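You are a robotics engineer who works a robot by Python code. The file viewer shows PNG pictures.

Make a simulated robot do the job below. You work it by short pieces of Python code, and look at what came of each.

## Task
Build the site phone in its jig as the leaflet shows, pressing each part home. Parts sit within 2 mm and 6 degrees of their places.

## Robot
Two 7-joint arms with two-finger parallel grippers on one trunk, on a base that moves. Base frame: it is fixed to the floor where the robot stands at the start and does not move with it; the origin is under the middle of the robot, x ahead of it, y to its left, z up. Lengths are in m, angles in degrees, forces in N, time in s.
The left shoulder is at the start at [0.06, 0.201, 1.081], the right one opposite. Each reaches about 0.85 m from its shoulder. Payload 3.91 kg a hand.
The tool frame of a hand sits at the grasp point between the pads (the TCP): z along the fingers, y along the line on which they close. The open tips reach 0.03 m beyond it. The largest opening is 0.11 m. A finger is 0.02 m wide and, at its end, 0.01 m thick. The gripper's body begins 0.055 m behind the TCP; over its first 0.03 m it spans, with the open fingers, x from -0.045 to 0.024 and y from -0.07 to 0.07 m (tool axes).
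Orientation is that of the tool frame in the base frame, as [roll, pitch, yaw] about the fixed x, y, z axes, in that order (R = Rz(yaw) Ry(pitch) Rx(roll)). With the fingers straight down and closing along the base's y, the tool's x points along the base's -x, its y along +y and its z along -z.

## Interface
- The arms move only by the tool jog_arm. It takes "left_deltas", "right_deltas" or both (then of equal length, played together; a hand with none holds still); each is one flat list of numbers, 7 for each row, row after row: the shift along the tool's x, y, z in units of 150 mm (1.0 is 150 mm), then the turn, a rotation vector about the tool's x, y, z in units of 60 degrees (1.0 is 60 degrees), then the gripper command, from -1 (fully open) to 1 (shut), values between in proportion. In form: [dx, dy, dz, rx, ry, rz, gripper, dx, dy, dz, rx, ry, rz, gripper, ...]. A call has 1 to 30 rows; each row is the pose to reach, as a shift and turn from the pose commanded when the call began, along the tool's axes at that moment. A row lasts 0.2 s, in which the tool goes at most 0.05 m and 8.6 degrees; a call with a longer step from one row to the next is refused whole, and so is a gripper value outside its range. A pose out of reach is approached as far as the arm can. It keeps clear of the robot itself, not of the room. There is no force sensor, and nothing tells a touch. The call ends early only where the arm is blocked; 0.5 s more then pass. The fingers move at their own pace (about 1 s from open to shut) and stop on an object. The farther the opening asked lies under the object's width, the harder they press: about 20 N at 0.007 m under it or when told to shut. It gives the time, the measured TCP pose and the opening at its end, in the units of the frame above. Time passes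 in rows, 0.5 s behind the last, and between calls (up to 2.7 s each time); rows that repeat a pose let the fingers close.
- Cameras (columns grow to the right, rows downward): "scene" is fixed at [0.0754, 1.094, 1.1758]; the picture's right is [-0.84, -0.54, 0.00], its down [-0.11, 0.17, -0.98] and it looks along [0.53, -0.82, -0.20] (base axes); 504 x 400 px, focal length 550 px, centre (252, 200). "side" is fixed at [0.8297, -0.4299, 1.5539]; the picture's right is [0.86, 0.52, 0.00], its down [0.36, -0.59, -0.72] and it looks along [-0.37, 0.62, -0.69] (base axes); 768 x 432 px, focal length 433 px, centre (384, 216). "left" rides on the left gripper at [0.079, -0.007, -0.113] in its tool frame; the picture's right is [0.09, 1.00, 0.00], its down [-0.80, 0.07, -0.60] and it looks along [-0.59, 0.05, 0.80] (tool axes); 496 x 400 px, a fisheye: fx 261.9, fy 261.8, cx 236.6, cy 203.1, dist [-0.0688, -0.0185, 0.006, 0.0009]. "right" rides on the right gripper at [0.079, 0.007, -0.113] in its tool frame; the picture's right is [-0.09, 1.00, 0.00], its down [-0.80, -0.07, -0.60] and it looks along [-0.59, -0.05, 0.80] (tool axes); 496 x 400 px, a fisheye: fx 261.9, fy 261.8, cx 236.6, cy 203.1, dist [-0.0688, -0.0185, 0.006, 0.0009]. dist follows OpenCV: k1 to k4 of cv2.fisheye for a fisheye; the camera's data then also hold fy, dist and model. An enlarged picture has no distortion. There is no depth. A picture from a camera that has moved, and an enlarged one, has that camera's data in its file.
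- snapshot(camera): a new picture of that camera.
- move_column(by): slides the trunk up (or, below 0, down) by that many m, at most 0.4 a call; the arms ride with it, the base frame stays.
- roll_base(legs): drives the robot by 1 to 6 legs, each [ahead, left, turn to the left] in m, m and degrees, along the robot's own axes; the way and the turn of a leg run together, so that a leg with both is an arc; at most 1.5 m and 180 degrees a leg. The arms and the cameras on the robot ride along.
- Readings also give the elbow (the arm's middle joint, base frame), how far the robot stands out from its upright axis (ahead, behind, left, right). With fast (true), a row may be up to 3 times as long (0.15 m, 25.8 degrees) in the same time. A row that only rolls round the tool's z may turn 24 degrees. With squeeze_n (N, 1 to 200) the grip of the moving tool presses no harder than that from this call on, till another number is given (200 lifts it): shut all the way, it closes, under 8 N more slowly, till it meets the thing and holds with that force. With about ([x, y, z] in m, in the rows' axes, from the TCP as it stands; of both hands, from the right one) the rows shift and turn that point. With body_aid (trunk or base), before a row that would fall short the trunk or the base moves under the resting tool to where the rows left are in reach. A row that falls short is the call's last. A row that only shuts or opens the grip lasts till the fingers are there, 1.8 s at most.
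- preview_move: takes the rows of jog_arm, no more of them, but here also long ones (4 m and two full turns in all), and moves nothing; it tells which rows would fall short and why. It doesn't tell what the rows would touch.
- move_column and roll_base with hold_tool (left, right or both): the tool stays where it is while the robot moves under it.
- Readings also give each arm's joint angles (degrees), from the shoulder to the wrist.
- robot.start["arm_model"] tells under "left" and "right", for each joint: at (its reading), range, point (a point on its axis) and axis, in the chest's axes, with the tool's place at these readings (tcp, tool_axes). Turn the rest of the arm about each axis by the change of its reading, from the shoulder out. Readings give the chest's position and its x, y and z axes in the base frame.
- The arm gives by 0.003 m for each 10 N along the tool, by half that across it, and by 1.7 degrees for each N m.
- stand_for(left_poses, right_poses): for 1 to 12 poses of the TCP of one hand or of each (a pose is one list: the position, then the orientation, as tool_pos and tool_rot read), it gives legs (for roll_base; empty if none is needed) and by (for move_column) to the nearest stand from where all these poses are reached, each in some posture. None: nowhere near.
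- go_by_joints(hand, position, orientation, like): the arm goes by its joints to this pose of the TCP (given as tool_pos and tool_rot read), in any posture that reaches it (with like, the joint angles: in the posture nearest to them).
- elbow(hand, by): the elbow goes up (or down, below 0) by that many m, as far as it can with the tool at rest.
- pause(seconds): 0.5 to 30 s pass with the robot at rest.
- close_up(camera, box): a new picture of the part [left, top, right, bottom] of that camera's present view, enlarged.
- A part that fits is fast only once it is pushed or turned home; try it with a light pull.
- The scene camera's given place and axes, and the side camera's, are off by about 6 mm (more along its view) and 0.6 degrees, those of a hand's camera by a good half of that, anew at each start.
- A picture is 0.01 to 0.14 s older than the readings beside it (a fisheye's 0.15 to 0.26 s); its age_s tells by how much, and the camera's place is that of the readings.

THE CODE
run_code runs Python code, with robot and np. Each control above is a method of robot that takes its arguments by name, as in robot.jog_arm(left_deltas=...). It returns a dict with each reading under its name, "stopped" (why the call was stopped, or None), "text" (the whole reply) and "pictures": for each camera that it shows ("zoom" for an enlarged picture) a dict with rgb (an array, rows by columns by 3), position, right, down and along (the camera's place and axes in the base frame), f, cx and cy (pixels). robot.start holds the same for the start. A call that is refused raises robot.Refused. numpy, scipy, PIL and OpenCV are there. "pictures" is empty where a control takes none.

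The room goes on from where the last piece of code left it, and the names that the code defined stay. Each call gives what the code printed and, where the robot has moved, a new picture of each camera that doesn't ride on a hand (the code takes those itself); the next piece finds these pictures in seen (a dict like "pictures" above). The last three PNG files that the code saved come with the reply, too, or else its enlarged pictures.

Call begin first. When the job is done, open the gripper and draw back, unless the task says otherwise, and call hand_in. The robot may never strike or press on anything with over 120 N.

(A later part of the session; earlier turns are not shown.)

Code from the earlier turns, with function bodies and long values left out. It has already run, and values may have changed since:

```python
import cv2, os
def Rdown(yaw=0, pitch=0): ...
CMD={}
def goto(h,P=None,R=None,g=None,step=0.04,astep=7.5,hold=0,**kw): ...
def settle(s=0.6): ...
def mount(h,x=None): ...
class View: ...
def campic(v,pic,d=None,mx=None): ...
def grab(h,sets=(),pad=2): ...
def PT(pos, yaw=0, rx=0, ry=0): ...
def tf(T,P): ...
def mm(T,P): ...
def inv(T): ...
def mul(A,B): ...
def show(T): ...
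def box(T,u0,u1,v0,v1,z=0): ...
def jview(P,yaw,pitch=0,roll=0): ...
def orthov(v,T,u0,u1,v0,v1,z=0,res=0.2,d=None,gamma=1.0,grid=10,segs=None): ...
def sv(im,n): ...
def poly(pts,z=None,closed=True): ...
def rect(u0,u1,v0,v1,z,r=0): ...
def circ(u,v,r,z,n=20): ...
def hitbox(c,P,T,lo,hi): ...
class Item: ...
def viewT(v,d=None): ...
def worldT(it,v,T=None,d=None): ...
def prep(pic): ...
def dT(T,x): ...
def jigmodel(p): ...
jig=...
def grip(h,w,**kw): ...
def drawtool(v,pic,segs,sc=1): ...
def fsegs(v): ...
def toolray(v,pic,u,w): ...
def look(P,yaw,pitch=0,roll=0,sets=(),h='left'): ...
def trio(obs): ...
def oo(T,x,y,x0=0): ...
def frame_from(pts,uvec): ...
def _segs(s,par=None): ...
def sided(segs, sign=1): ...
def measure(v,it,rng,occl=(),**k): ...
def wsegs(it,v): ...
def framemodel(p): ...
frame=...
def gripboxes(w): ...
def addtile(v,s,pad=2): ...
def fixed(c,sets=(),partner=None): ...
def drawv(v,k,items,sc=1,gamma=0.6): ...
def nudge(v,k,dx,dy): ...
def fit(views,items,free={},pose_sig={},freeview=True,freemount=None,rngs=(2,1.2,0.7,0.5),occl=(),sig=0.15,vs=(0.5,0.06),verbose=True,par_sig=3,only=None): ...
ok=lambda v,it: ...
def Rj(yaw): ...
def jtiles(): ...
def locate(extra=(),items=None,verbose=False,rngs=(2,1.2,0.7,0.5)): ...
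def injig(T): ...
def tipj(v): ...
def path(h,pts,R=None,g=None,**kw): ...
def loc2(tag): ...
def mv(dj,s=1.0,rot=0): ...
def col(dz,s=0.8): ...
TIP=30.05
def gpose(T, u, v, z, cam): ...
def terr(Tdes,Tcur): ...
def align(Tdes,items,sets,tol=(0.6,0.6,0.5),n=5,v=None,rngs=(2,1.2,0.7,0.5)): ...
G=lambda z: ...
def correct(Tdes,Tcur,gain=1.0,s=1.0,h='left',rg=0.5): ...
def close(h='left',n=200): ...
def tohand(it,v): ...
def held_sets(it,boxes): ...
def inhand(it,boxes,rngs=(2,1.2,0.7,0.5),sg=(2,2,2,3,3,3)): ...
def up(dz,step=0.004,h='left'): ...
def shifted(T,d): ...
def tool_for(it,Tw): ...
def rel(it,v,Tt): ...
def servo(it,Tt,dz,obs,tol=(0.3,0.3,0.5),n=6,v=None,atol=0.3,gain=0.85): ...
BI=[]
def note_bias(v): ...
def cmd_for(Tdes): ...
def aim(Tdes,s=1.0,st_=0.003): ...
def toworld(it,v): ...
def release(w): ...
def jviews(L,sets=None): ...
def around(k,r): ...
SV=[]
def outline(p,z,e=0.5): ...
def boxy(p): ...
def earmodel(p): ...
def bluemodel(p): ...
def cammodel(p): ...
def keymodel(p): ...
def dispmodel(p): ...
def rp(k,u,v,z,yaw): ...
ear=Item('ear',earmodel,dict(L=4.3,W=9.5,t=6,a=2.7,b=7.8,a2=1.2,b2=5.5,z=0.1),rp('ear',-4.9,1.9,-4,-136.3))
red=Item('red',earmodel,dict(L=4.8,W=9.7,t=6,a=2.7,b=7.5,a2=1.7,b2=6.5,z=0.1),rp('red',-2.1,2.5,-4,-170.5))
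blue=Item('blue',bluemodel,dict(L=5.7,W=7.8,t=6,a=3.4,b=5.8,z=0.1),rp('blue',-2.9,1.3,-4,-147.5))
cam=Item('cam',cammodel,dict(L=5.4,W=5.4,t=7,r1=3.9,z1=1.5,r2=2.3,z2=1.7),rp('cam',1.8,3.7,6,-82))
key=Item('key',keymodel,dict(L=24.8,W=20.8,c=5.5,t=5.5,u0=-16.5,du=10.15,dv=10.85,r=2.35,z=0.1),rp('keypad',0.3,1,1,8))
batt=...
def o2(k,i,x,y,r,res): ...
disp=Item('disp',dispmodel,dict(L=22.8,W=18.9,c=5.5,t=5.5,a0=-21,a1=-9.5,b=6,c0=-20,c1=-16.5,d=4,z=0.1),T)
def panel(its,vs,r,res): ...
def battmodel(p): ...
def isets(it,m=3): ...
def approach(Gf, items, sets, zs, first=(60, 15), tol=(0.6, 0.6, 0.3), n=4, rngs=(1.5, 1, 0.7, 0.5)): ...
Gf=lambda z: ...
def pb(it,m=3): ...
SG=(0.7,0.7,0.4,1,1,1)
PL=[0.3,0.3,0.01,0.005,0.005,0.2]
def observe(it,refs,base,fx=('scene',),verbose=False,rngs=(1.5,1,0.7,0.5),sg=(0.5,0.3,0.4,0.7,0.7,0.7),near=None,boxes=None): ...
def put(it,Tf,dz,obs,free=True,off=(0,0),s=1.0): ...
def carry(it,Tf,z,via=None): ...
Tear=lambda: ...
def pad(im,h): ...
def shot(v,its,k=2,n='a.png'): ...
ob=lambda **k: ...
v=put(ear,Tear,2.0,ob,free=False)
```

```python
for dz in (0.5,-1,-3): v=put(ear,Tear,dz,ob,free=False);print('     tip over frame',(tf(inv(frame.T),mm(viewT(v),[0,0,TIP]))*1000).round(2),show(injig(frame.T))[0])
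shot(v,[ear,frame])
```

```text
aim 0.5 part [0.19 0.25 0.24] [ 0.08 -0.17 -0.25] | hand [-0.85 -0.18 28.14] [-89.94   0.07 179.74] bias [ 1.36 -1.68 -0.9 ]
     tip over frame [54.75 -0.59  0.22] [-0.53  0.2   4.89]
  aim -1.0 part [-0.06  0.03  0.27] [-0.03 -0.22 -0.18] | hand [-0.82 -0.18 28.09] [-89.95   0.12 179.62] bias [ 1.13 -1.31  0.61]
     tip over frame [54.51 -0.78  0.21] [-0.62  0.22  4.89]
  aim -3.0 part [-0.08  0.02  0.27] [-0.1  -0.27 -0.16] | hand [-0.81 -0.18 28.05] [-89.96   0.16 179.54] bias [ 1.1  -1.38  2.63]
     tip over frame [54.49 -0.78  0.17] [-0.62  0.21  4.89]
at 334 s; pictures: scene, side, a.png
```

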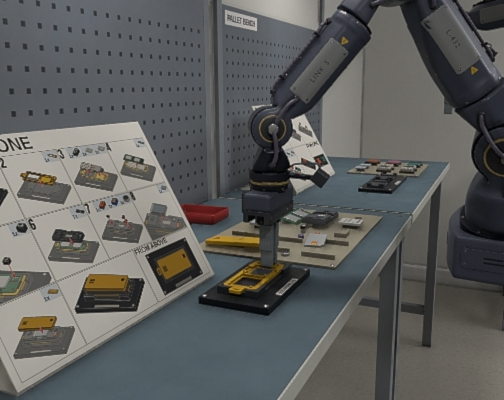

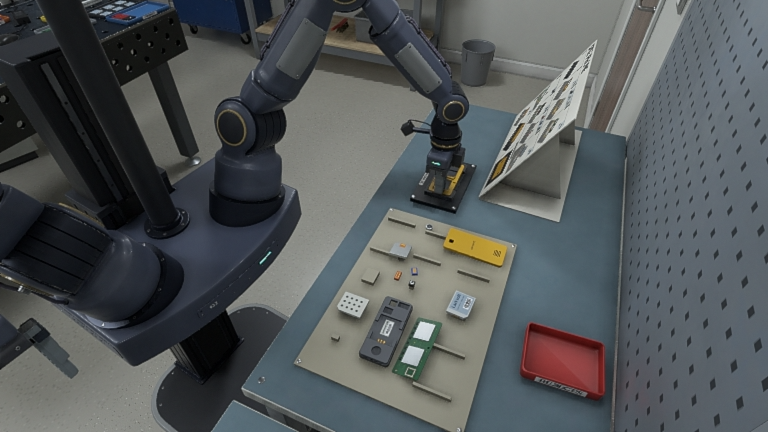

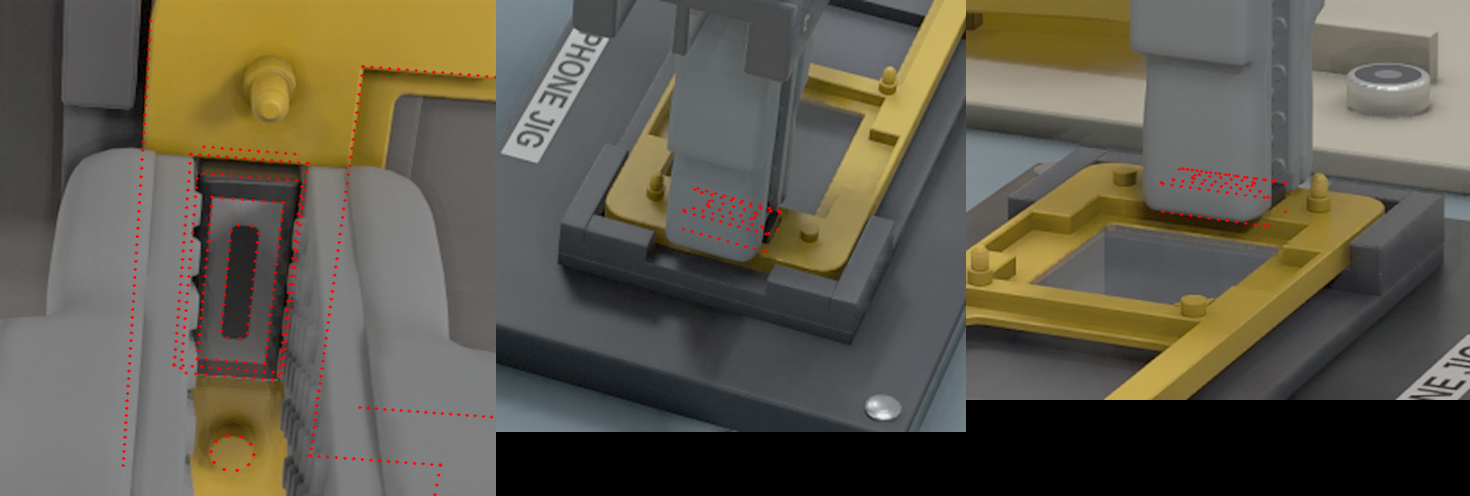

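```python
v=put(ear,Tear,0.2,ob,free=False)
toworld(ear,v);release(0.014);up(8,0.003)
def seen_rel(it,Tf,refs,base,**k):
    v=observe(it,refs,base,fx=(),near=[isets(it,6)],**k);e,a=rel(it,v,Tf());print('  %s at'%it.name,e.round(2),a.round(2));return v
v=seen_rel(ear,Tear,[jig,frame],frame)
def press(T,u,vv,z,camang,depths,refs,base,it=None):
    Gp=lambda dz:gpose(T,u,vv,z+dz,camang)
    for d in depths:
        aim(Gp(-d),st_=0.002);v=grab('left',jtiles());fit([v],refs,rngs=(2,1.2,0.7,0.5),verbose=False,vs=(1,0.06))
        t=tf(inv(T),mm(viewT(v),[0,0,TIP]))*1000
        if d<-0.9: note_bias(v)
        print('  press aim %.1f tip'%(z-d),t.round(2),'force ~%.0f N'%((t[2]-z+d)/0.3))
    return v
grip('left',0)
v=press(Tear(),0,0,0.4,-90,[-3,1,3,5,-3],[jig,frame],frame)
grip('left',0.02);settle()
v=seen_rel(ear,Tear,[jig,frame],frame)
sv(drawv(v,2,[ear],1.5),'a.png')
```

```text
aim 0.2 part [-0.34 -0.17  0.28] [-0.11 -0.31 -0.17] | hand [-0.85 -0.18 28.11] [-89.93   0.22 179.57] bias [ 0.83 -1.17 -0.48]
  ear at [-1.42 -0.23  0.31] [-0.19 -0.32 -0.05]
  press aim 3.4 tip [-0.4   0.51  2.2 ] force ~-4 N
  press aim -0.6 tip [-0.69  0.17  0.26] force ~3 N
  press aim -2.6 tip [-0.65  0.17  0.2 ] force ~9 N
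  press aim -4.6 tip [-0.66  0.15  0.11] force ~16 N
  press aim 3.4 tip [-0.59 -0.42  3.57] force ~1 N
  ear at [-1.38 -0.27  0.24] [-0.25 -0.32 -0.08]
at 350 s; pictures: scene, side, a.png
```

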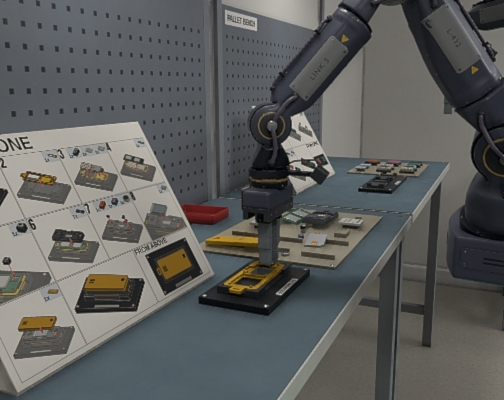

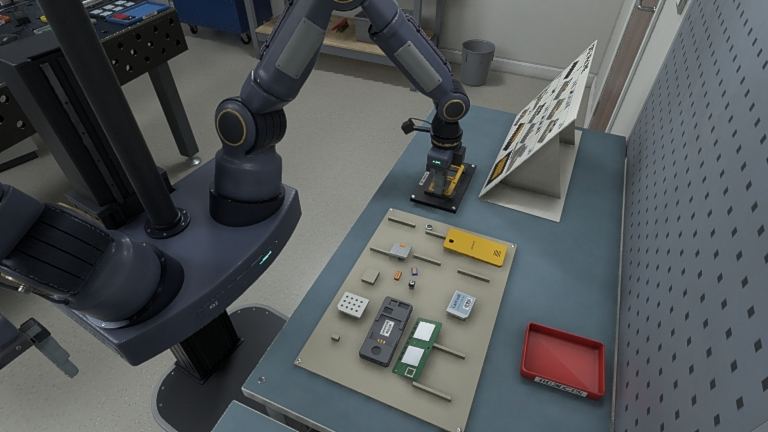

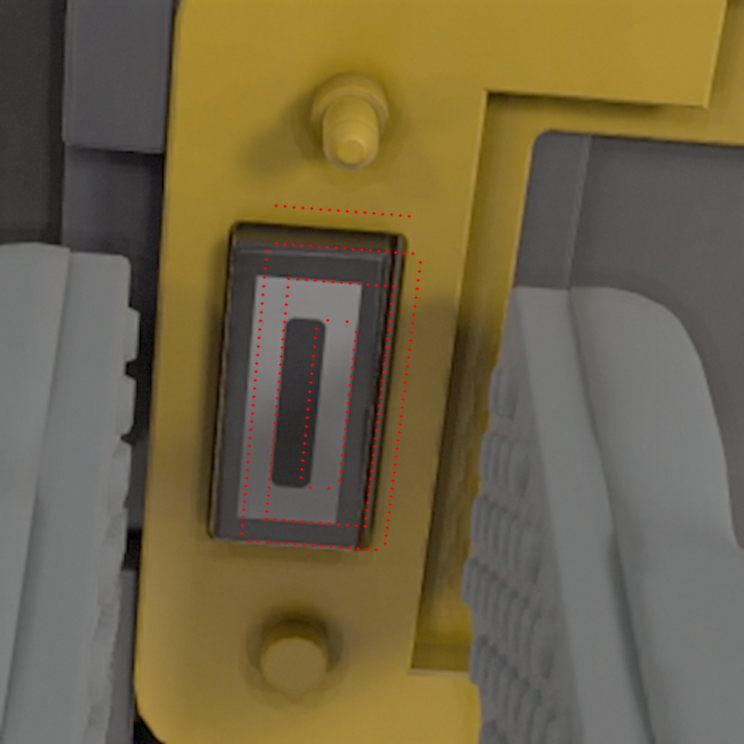

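```python
def multifit(v,it,starts,sg=(0.5,0.5,0.3,0.5,0.5,2),rngs=(0.9,0.6,0.4),occl=()):
    best=None;T0=it.T
    for T in starts:
        it.T=T
        try: Ms,r=fit([v],[it],pose_sig={it.name:sg},freeview=False,rngs=rngs,verbose=False,occl=occl)
        except Exception as ex: continue
        w=np.concatenate([m['w'] for _,_,m in Ms]);sc=(w*np.exp(-(r/0.12)**2)).sum()
        if best is None or sc>best[0]: best=(sc,it.T,len(r))
    it.T=best[1];return best
def gridT(T,d=0.7): return [shifted(T,[a,b,0]) for a in(-d,0,d) for b in(-d,0,d)]
def seen_rel(it,Tf,refs,base,z=None):
    v=grab('left',jtiles()+[isets(it,6)]);v.vs=(1,0.06)
    fit([v],refs,rngs=(2,1.2),verbose=False,occl=[it]);fit([v],refs,pose_sig={base.name:PL},rngs=(0.7,0.5),verbose=False,occl=[it])
    if z is None: z=rel(it,v,Tf())[0][2]
    b=multifit(v,it,gridT(shifted(Tf(),[0,0,z])));e,a=rel(it,v,Tf());print('  %s at'%it.name,e.round(2),a.round(2),'score %.0f/%d'%(b[0],b[2]));return v
ear.model=lambda p: outline(p,0)+rect(-p.a,p.a,-p.b,p.b,p.z)+rect(-p.a2,p.a2,-p.b2,p.b2,p.z,0.6)
v=seen_rel(ear,Tear,[jig,frame],frame)
ear.occ=([-4.5,-10,-5.4],[4.5,10,0.3])
def frame_state(refs=None,base=None):
    base=base or frame;v=grab('left',jtiles());fit([v],[jig],rngs=(2,1.2,0.7,0.5),verbose=False,occl=refs or [frame],vs=(1,0.06))
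    T0=base.T;fit([v],[base],pose_sig={base.name:[1,1,2,2,2,1]},rngs=(2,1.5,1,0.7,0.5),verbose=False,freeview=False,occl=refs or ())
    print('  %s in jig'%base.name,*show(injig(base.T)),'tip',tipj(v).round(2),'w',v.w);base.T=T0;return v
aim(gpose(ear.T,0,0,-1.2,-90));v=frame_state()
close();v=frame_state()
up(2,0.001);settle();v=frame_state()
f=fixed('scene',[box(jig.T,20,75,-35,35,2)]);sv(cv2.resize(f.tiles[0]['rgb'],None,fx=2,fy=2,interpolation=cv2.INTER_CUBIC),'a.png')
```

```text
ear at [ 0.42 -0.32  0.31] [-0.06  0.01  0.02] score 55/76
  frame in jig [0.48 0.17 5.09] [-0.07 -0.11  0.  ] tip [55.3  -0.31  5.56] w 0.02
width 0.0079
  frame in jig [0.51 0.2  5.  ] [-0.05 -0.09  0.04] tip [55.65 -0.22  5.83] w 0.0079
  frame in jig [0.46 0.23 4.94] [-0.04 -0.08  0.14] tip [55.7  -0.14  7.09] w 0.0079
at 355 s; pictures: scene, side, a.png
```

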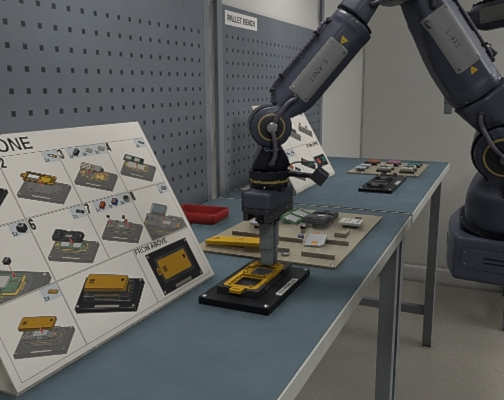

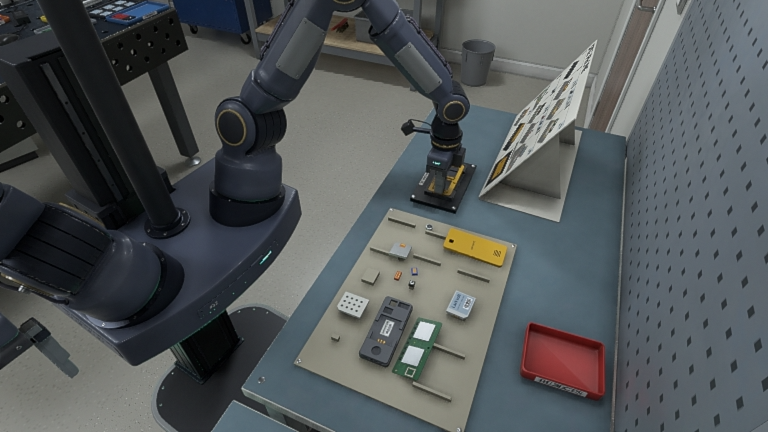

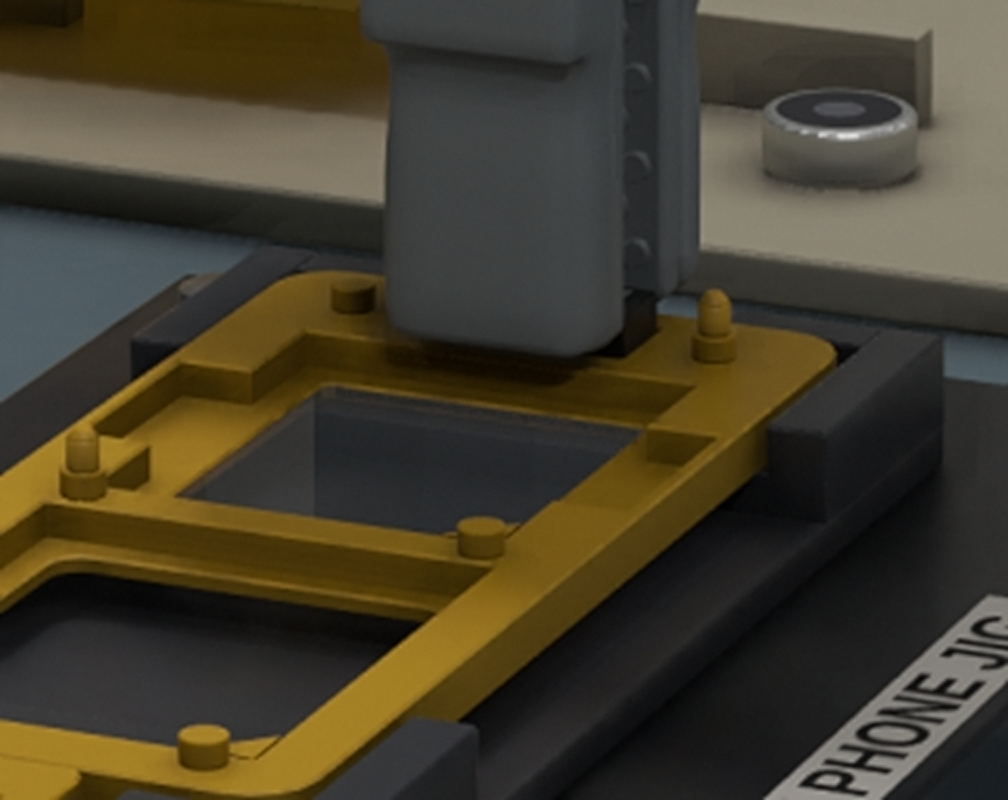

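```python
v=seen_rel(ear,Tear,[jig,frame],frame,z=1.5);print(show(injig(frame.T)))
aim(gpose(Tear(),0.2,0,-3.0,-90));v=frame_state()
aim(gpose(Tear(),0.2,0,-1.2,-90));v=frame_state()
release(0.014);v=frame_state();up(6,0.003);grip('left',0)
v=press(Tear(),0,0,0.4,-90,[-3,2,6,10],[jig,frame],frame);settle(1)
v=press(Tear(),0,0,0.4,-90,[-3],[jig,frame],frame)
grip('left',0.02);settle()
v=seen_rel(ear,Tear,[jig,frame],frame,z=0.2);print(show(injig(frame.T)))
aim(gpose(ear.T,0,0,-1.2,-90));close();v=frame_state()
up(2,0.001);settle();v=frame_state();v=seen_rel(ear,Tear,[jig,frame],frame,z=1.0)
f=fixed('scene',[box(jig.T,20,75,-35,35,2)]);sv(cv2.resize(f.tiles[0]['rgb'],None,fx=2,fy=2,interpolation=cv2.INTER_CUBIC),'a.png')
```

```text
ear at [0.65 0.08 1.37] [ 0.    0.   -0.06] score 48/63
(array([0.47, 0.25, 4.89]), array([-0.03, -0.02,  0.05]))
  frame in jig [0.39 0.36 4.93] [-0.06  0.02  0.13] tip [55.36  0.61  5.1 ] w 0.0079
  frame in jig [0.44 0.32 4.99] [-0.06 -0.05  0.09] tip [55.47  0.61  5.1 ] w 0.0079
  frame in jig [0.48 0.45 5.06] [-0.04 -0.06  0.05] tip [56.11  0.71  5.14] w 0.0142
  press aim 3.4 tip [-0.   -0.63  3.01] force ~-1 N
  press aim -1.6 tip [ 0.2  -0.66  0.  ] force ~5 N
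  press aim -5.6 tip [ 0.2  -0.65 -0.06] force ~18 N
  press aim -9.6 tip [ 0.22 -0.64 -0.24] force ~31 N
  press aim 3.4 tip [-0.16 -0.12  3.06] force ~-1 N
  ear at [-0.08  0.25  0.25] [-0.05  0.    0.21] score 48/76
(array([0.41, 0.55, 4.9 ]), array([-0.06, -0.02,  0.05]))
width 0.0079
  frame in jig [0.41 0.47 4.98] [-0.03 -0.07  0.14] tip [55.46 -0.39  6.33] w 0.0079
  frame in jig [0.22 0.38 5.06] [ 0.05 -0.13  0.08] tip [55.03  0.14  8.17] w 0.0079
  ear at [0.22 0.95 1.04] [-0.07 -0.01  0.14] score 49/62
at 379 s; pictures: scene, side, a.png
```

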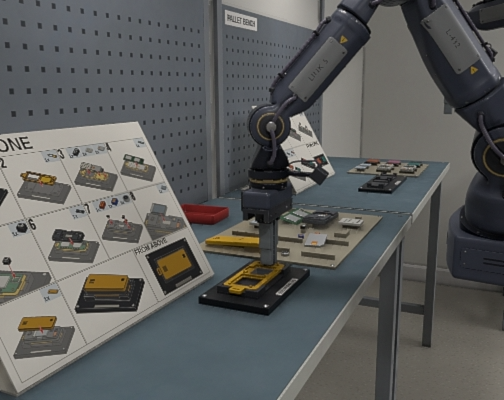

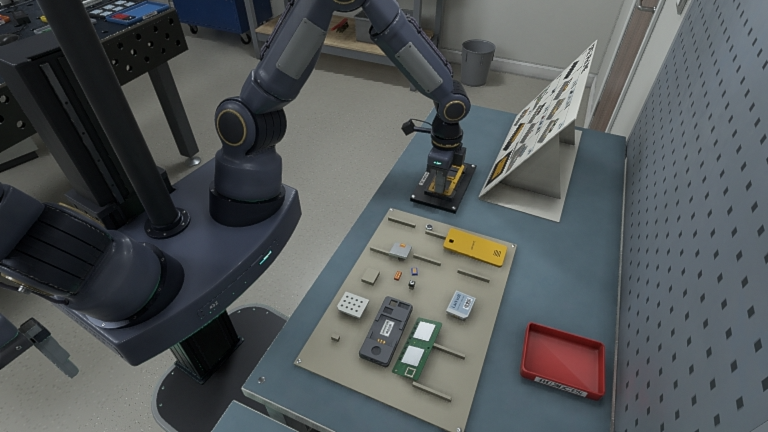

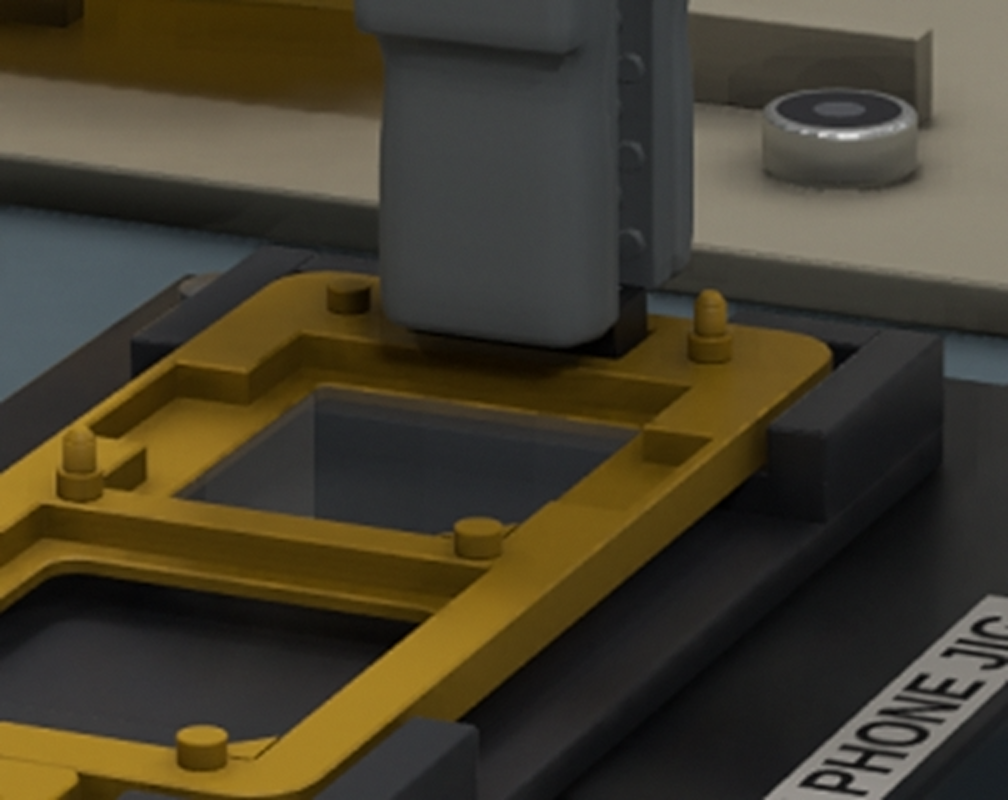

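```python
aim(gpose(Tear(),0,0,-1.2,-90));v=frame_state()
release(0.014);up(6,0.003);grip('left',0)
v=press(Tear(),0,0,0.4,-90,[-3,2,4,-6],[jig,frame],frame)
grip('left',0.03);settle()
v=seen_rel(ear,Tear,[jig,frame],frame,z=0.2);print(show(injig(frame.T)))
im1=drawv(v,2,[ear])
def attach(it,base): it.rel=mul(inv(base.T),it.T);it.base=base
attach(ear,frame)
up(70,0.02);grip('left',0.056)
Gf=lambda z:gpose(key.T,0,0,z,180)
print(show(Gf(0)))
goto('left',[0.54,-0.055,0.98],Gf(0)[1]);goto('left',*Gf(40));settle(1)
v=grab('left',[isets(key,8)]);fit([v],[key],vs=(0.6,0.06));print(v.d)
sv(np.hstack([im1,drawv(v,0,[key])]),'a.png')
```

```text
frame in jig [0.13 0.38 4.92] [ 0.08 -0.12  0.07] tip [54.95 -0.12  5.89] w 0.0079
  press aim 3.4 tip [ 0.1  -0.52  2.85] force ~-2 N
  press aim -1.6 tip [ 0.55 -0.37  0.17] force ~6 N
  press aim -3.6 tip [ 0.55 -0.37  0.13] force ~12 N
  press aim 6.4 tip [-0.04 -0.11  6.08] force ~-1 N
  ear at [0.43 0.36 0.27] [-0.05  0.02 -0.04] score 53/76
(array([0.14, 0.48, 4.9 ]), array([ 0.03, -0.02,  0.05]))
(array([537.09, -58.31, 901.67]), array([-171.91,   -0.05,  179.94]))
 key [left n=241 med=0.033 in=1.00]
[ 0.0007  0.0009 -0.0001  0.0002 -0.0001 -0.0001]
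at 402 s; pictures: scene, side, a.png
```

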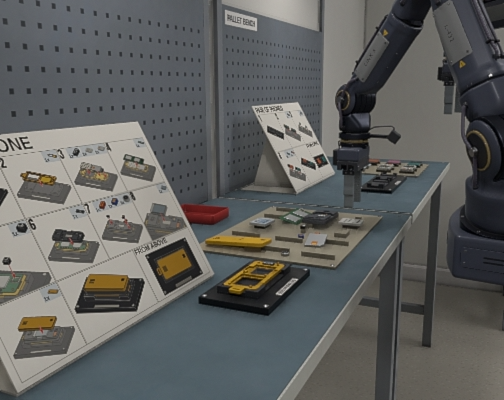

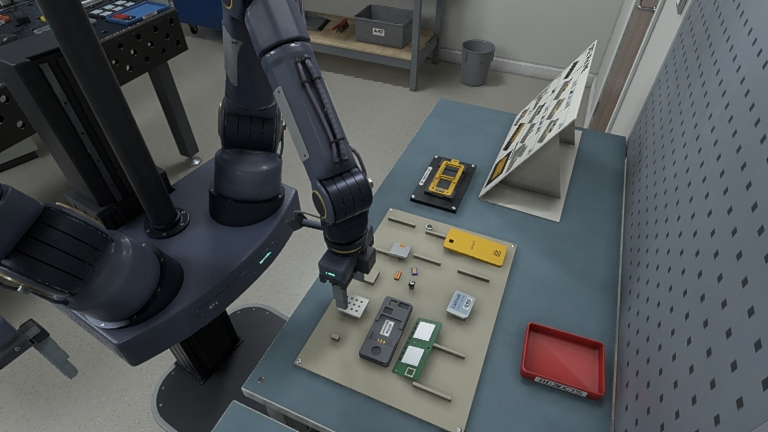

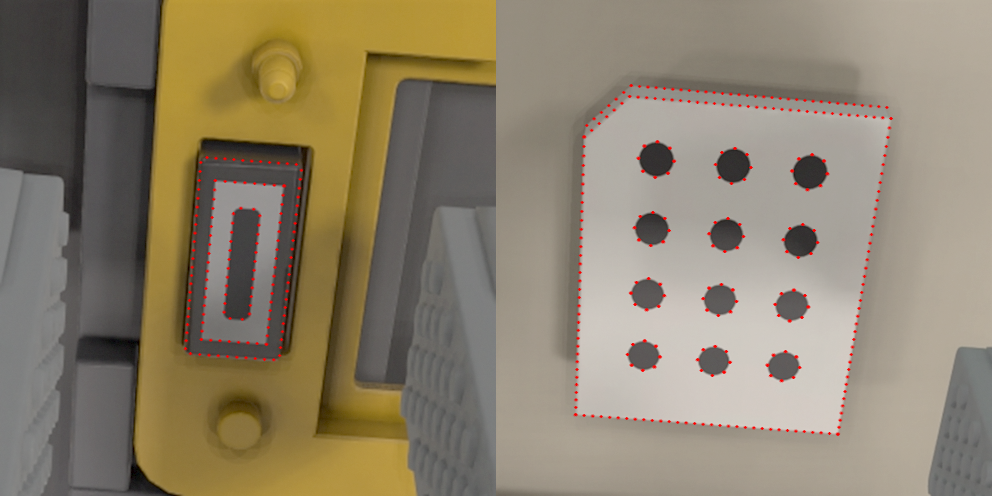

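```python
refs=[key,red,cam]
v=approach(Gf,refs,[isets(key,6),isets(red),isets(cam)],[5,1.5,-1.9],first=(12,),tol=(0.8,0.5,0.3))
KEYW=key.T
tohand(key,v);print(show(key.T));close()
key.T=(key.T[0]*[1,0,1]+[0,-0.0002,0],key.T[1])
v=inhand(key,pb(key),rngs=(1,0.7,0.5,0.3),sg=SG)
up(8,0.002);v=inhand(key,pb(key),rngs=(1,0.7,0.5,0.3),sg=SG)
f=fixed('scene',[box(worldT(key,v),-30,30,-30,30,-3)])
sv(np.hstack([drawv(v,0,[key]),pad(f.tiles[0]['rgb'],496)]),'a.png')
```

```text
key [left n=241 med=0.045 in=0.97]
 red [left n=43 med=0.260 in=0.30]
 cam
  to go [ -0.34  -0.93 -12.59] [0.04 0.01 0.07] d [ 1.5 -0.1  0.5] bias [ 0.5 -0.9 -1.3]
  to go [-0.23 -0.42 -7.47] [0.02 0.03 0.1 ] d [1.  0.1 0.3] bias [ 0.8 -1.3 -0.7]
  to go [-0.73  0.66 -3.78] [0.04 0.01 0.07] d [1.  0.6 0.8] bias [ 1.2 -0.3 -0.7]
  to go [-0.49  0.13 -0.34] [-0.02 -0.06  0.13] d [1.1 0.4 0.4] bias [ 1.3 -0.6 -0.6]
  to go [-1.04 -0.24 -0.47] [-0.04 -0.06  0.13] d [0.9 0.1 0.8] bias [ 2.  -0.9 -0.3]
  to go [-0.61  0.4  -0.31] [-0.03 -0.06  0.13] d [0.7 0.3 0.3] bias [ 1.7 -0.3 -0.4]
  to go [-0.44 -0.08 -0.15] [-0.1   0.14 -0.26] d [0.7 0.5 1.2] bias [ 1.7 -0.7 -0.5]
(array([ 0.45,  0.09, 28.3 ]), array([-179.74,    0.14,  179.9 ]))
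width 0.0409
 key [left n=225 med=0.055 in=0.96] T=[ 0.11 -0.12 27.81] [179.92   0.61 179.14] sd=[0.13 0.05 0.26 0.4  0.28 0.16]
   tip in part [ 0.08  0.15 -2.24] w 0.0409
 key [left n=224 med=0.052 in=0.98] T=[ 0.23 -0.14 27.5 ] [179.99   0.49 178.85] sd=[0.12 0.04 0.23 0.39 0.26 0.14]
   tip in part [ 0.21  0.19 -2.55] w 0.0409
at 420 s; pictures: scene, side, a.png
```

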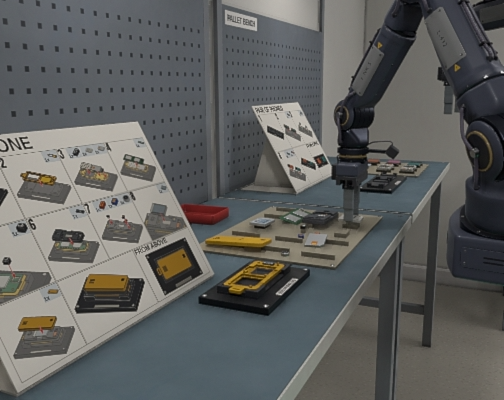

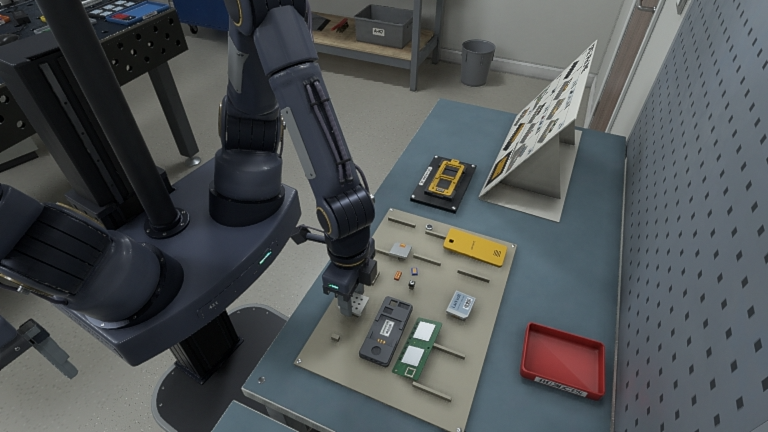

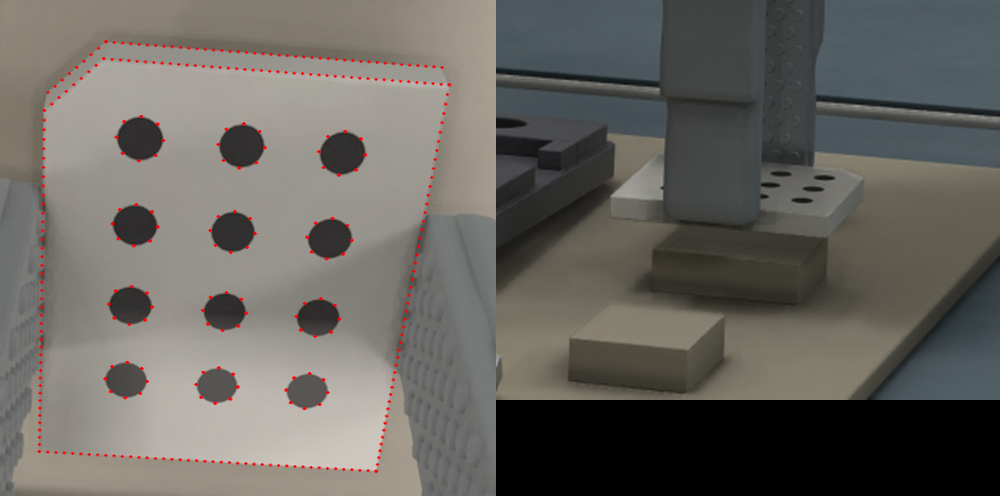

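```python
Tkey=lambda:shifted(frame.T,[(frame.par['k0']+frame.par['k1'])/2,0,-3.35+5.3])
carry(key,Tkey,14)
ob=lambda **k:observe(key,[jig,frame],frame,**{'fx':('side','scene'),**k})
v=ob(verbose=True);print(rel(key,v,Tkey()));v=ob(verbose=True);print(rel(key,v,Tkey()));note_bias(v)
shot(v,[key,frame])
```

```text
jig [left n=395 med=0.069 in=0.89]
 frame [left n=150 med=0.038 in=0.96] T=[525.51 373.47 875.04] [-81.87  -0.04   0.01] sd=[0.05 0.06 0.01 0.   0.   0.06]
 key [left n=224 med=0.050 in=0.97] [side n=223 med=0.080 in=0.82] [scene n=211 med=0.044 in=1.00] T=[ 0.26 -0.21 27.54] [-180.      0.35  178.85] sd=[0.05 0.03 0.08 0.12 0.09 0.09]
(array([ 1.989 ,  0.077 , 13.6762]), array([-0.2687, -0.1143,  0.2857]))
 jig [left n=396 med=0.067 in=0.88]
 frame [left n=150 med=0.037 in=0.97] T=[525.52 373.47 875.04] [-81.87  -0.04   0.01] sd=[0.05 0.06 0.01 0.   0.   0.06]
 key [left n=224 med=0.049 in=0.97] [side n=222 med=0.080 in=0.81] [scene n=211 med=0.042 in=1.00] T=[ 0.26 -0.21 27.54] [-179.99    0.35  178.84] sd=[0.05 0.03 0.08 0.12 0.09 0.09]
(array([ 1.9866,  0.0767, 13.6781]), array([-0.2737, -0.1174,  0.2753]))
at 430 s; pictures: scene, side, a.png
```

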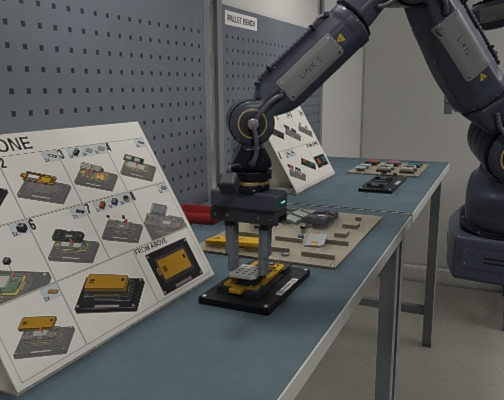

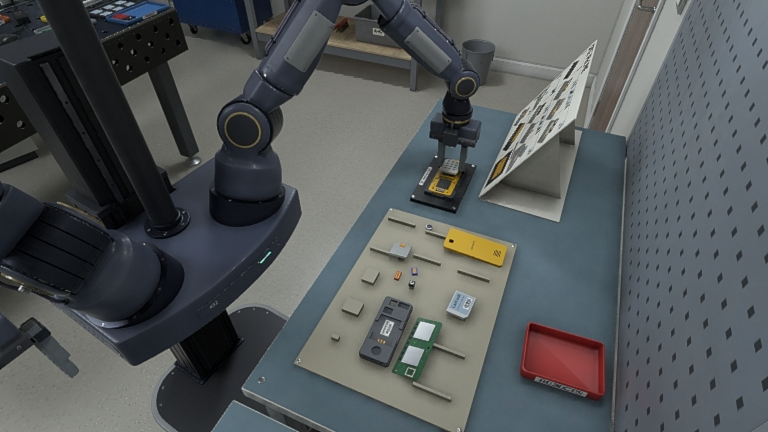

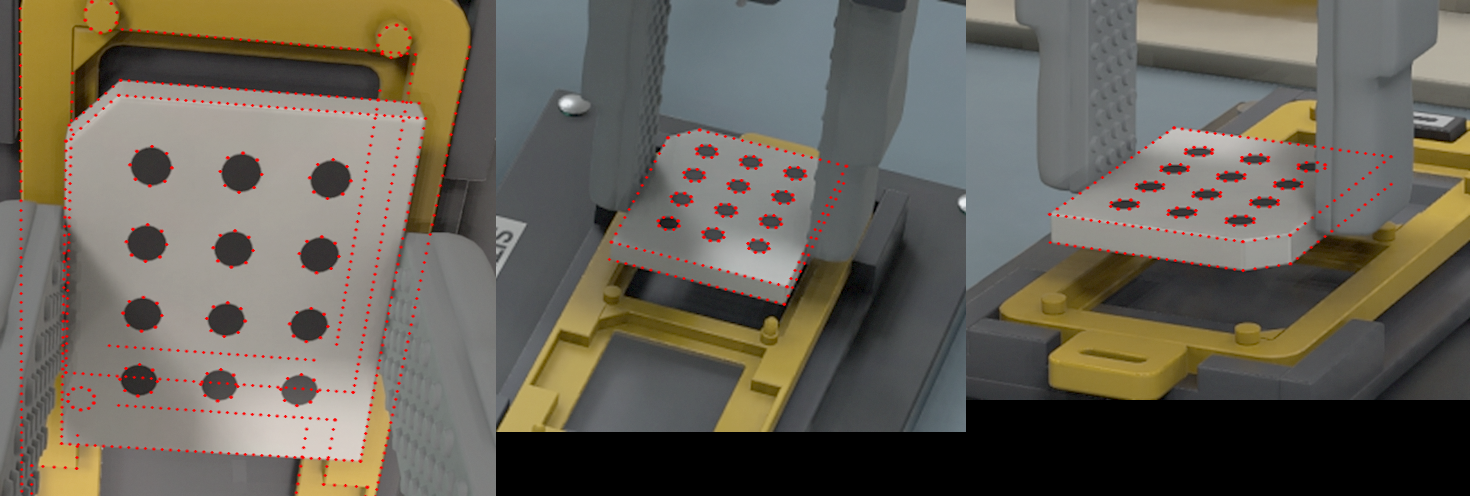

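```python
for dz in (12,8,4.8): v=put(key,Tkey,dz,ob)
v=put(key,Tkey,2.0,ob,free=False)
shot(v,[key,frame])
```

```text
aim 12.0 part [-0.01  0.2  11.85] [ 0.11  0.1  -0.19] | hand [ 0.27 -0.21 27.54] [-179.99    0.37  178.84] bias [ 0.59 -2.19 -0.44]
  aim 8.0 part [-1.67 -0.29  6.69] [ 0.1   0.26 -0.18] | hand [ 0.08 -0.22 27.65] [179.98   0.26 178.82] bias [ 0.02 -0.79 -1.55]
  aim 4.8 part [-0.5   0.17  3.89] [ 0.09  0.25 -0.23] | hand [ 0.14 -0.24 27.68] [179.99   0.28 178.78] bias [ 0.45 -1.22 -1.63]
  aim 2.0 part [0.23 0.04 1.8 ] [ 0.1   0.09 -0.19] | hand [ 0.28 -0.21 27.51] [179.99   0.42 178.84] bias [ 0.36 -1.64 -1.35]
at 436 s; pictures: scene, side, a.png
```

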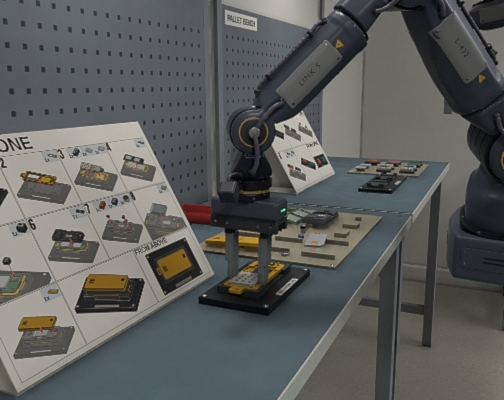

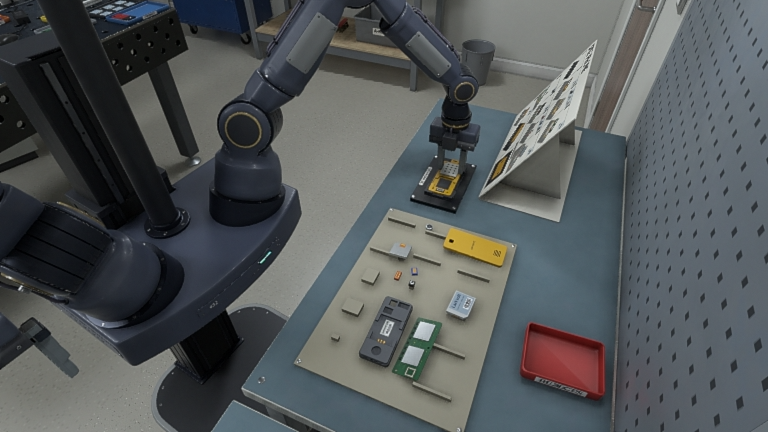

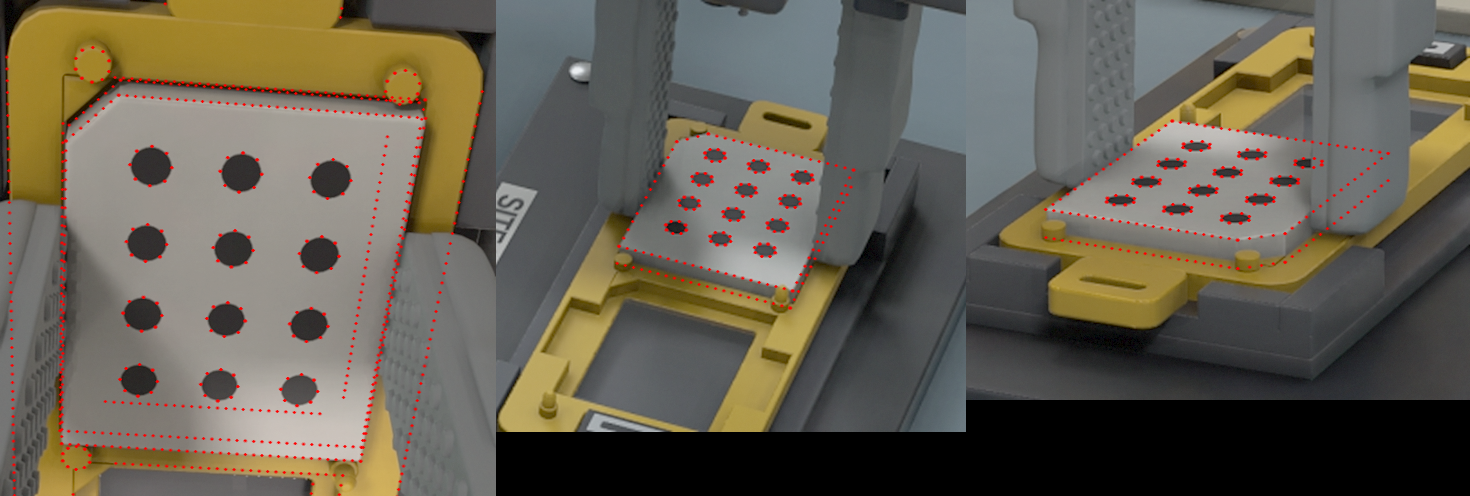

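```python
v=put(key,Tkey,1.0,ob,free=False)
toworld(key,v);release(0.048);up(7,0.003)
key.model=lambda p:[s for s in keymodel(p) if len(s)==2]
v=seen_rel(key,Tkey,[jig,frame],frame,z=0.2)
grip('left',0)
v=press(Tkey(),0,0,0.4,180,[-3,2,5,-6],[jig,frame,key],frame)
grip('left',0.06);settle()
v=seen_rel(key,Tkey,[jig,frame],frame,z=0.1);print(show(injig(frame.T)));attach(key,frame)
f=fixed('scene',[box(key.T,-35,35,-30,30,-3)])
sv(np.hstack([drawv(v,2,[key]),pad(f.tiles[0]['rgb'],496)]),'a.png')
```

```text
aim 1.0 part [0.28 0.13 1.29] [-0.02  0.08 -0.27] | hand [ 0.3  -0.21 27.48] [179.99   0.4  178.8 ] bias [ 0.49 -2.05 -0.71]
  key at [ 0.16 -0.16  0.6 ] [-0.07 -0.12 -0.06] score 191/213
  press aim 3.4 tip [-0.45  0.27  2.76] force ~-2 N
  press aim -1.6 tip [0.13 0.1  0.27] force ~6 N
  press aim -4.6 tip [0.13 0.11 0.26] force ~16 N
  press aim 6.4 tip [-0.01 -0.13  5.51] force ~-3 N
  key at [ 0.22 -0.14  0.53] [-0.07 -0.24  0.01] score 185/213
(array([0.55, 0.49, 4.9 ]), array([-0.02, -0.02,  0.05]))
at 452 s; pictures: scene, side, a.png
```

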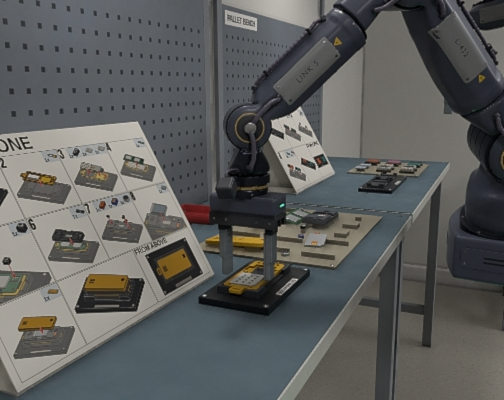

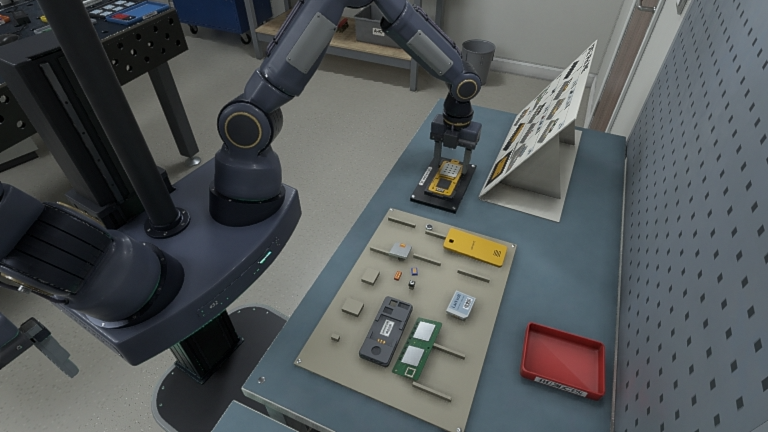

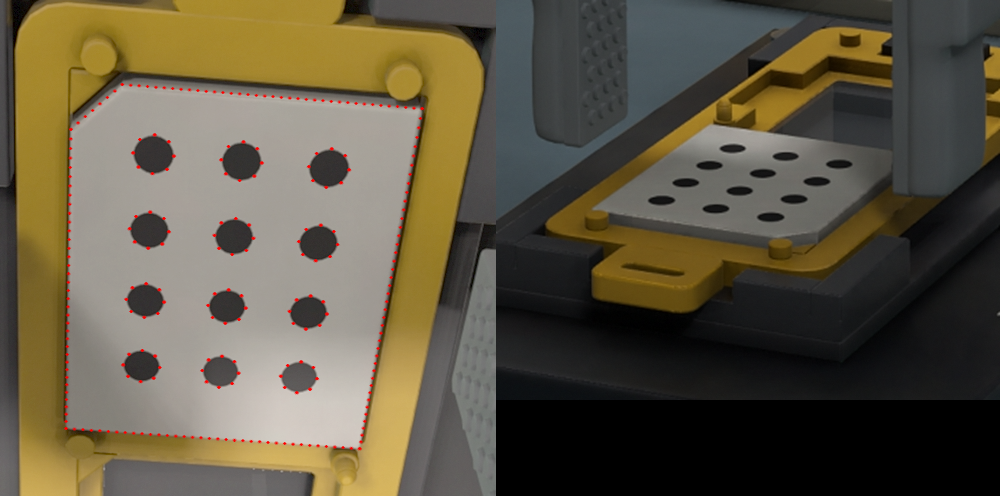

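```python
up(70,0.02);grip('left',0.046)
Gf=lambda z:gpose(disp.T,0,0,z,180)
goto('left',[0.545,0.12,0.98],Rdown(-77));goto('left',*Gf(45));settle(1)
v=grab('left',[isets(disp,22),isets(disp,4),isets(blue),isets(red),isets(cam)]);fit([v],[disp,blue,red,cam],vs=(0.6,0.06));print(v.d)
TR=PT([disp.T[0][0],disp.T[0][1],0.8664],-77)
def foot(T,w,th=10):
    s=[]
    for k in(-1,1): s+=poly([(-10,k*w/2),(10,k*w/2),(10,k*(w/2+th)),(-10,k*(w/2+th))],TIP)
    return [(mm(T,a),mm(T,b)) for a,b in s]
sv(np.hstack([orthov(x,TR,-45,45,-50,50,res=0.15,grid=5,segs=[(foot(Gf(-2.3),44),(255,0,0))]) for x in (v,SV[0])]),'a.png')
```

```text
disp [left n=176 med=0.165 in=0.68]
 blue [left n=12 med=0.023 in=1.00]
 red [left n=80 med=0.037 in=0.74]
 cam [left n=43 med=0.078 in=0.88]
[ 0.0009 -0.0009  0.0004  0.0002  0.0001  0.0003]
at 460 s; pictures: scene, side, a.png
```

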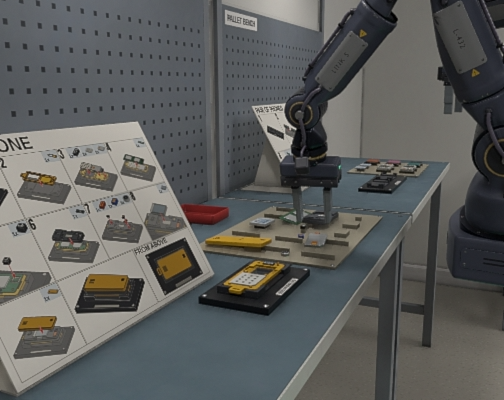

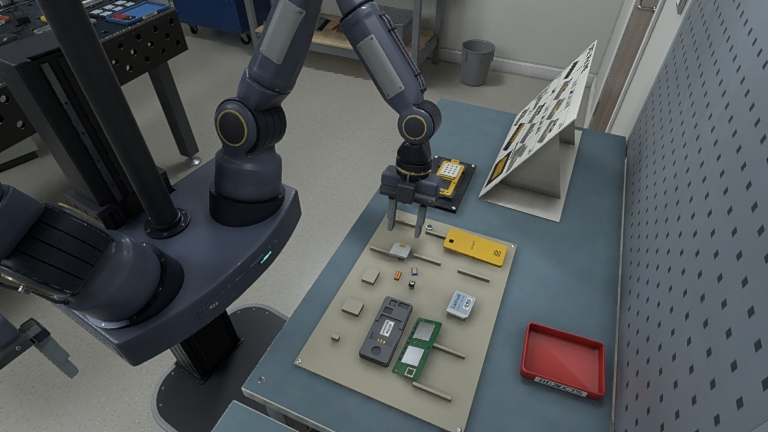

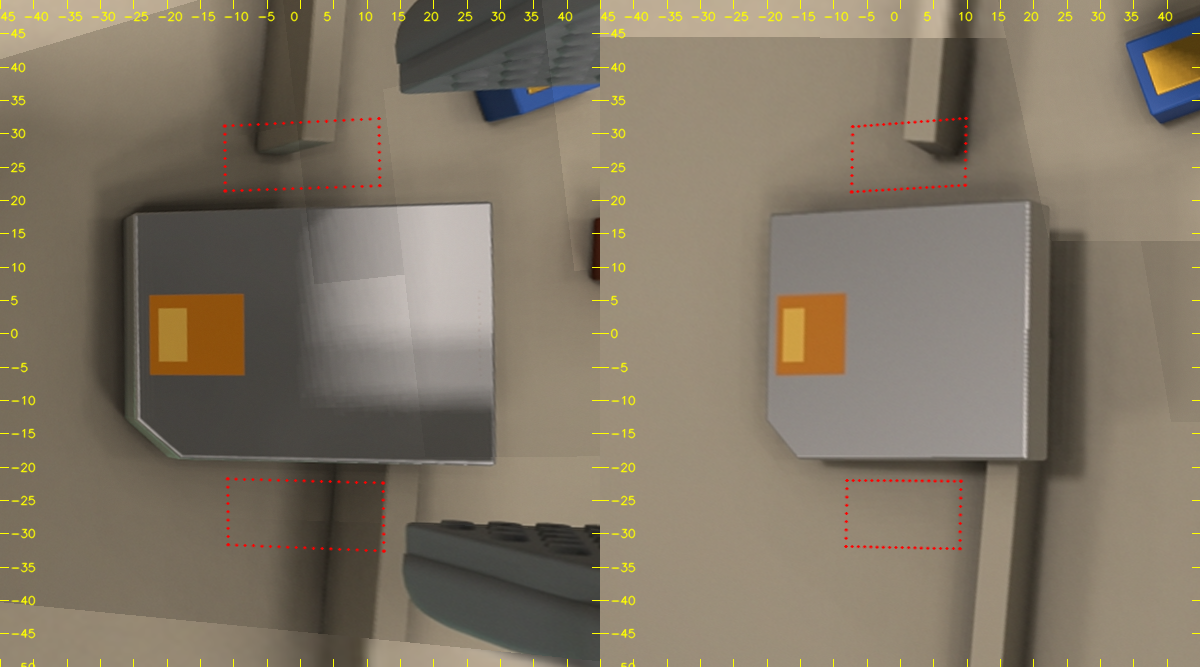

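```python
T0=disp.T
fit(SV+[v],[disp,blue,red,cam,batt],free={'disp':list(disp.par)},pose_sig={'disp':[1,1,1,1,1,1]},rngs=(1,0.7,0.5,0.4),vs=(0.6,0.06),par_sig=0.5,only=lambda a,b: not(a is v and b is batt))
fit([v],[disp],freeview=False,pose_sig={'disp':[1,1,1,1,1,1]},rngs=(0.7,0.5));print(show(T0))
sv(drawv(v,1,[disp],1.6),'a.png')
```

```text
disp [left n=1124 med=0.037 in=0.88] T=[544.15 110.57 868.21] [-76.99 -15.07  -1.33] sd=[0.04 0.05 0.09 0.13 0.16 0.06] {'L': 22.61, 'W': 18.52, 'c': 5.79, 't': 5.11, 'a0': -21.03, 'a1': -8.62, 'b': 6.06, 'c0': -19.88, 'c1': -16.05, 'd': 4.07, 'z': 0.15}
 blue [left n=321 med=0.027 in=0.95]
 red [left n=507 med=0.027 in=0.95]
 cam [left n=343 med=0.025 in=0.97]
 batt [left n=1408 med=0.015 in=0.99]
 disp [left n=176 med=0.074 in=0.82] T=[544.24 110.29 867.71] [-76.74 -14.81  -1.34] sd=[0.08 0.27 0.39 0.44 0.56 0.25]
(array([544.16, 110.53, 868.27]), array([-77.03, -15.16,  -1.25]))
at 460 s; pictures: a.png
```

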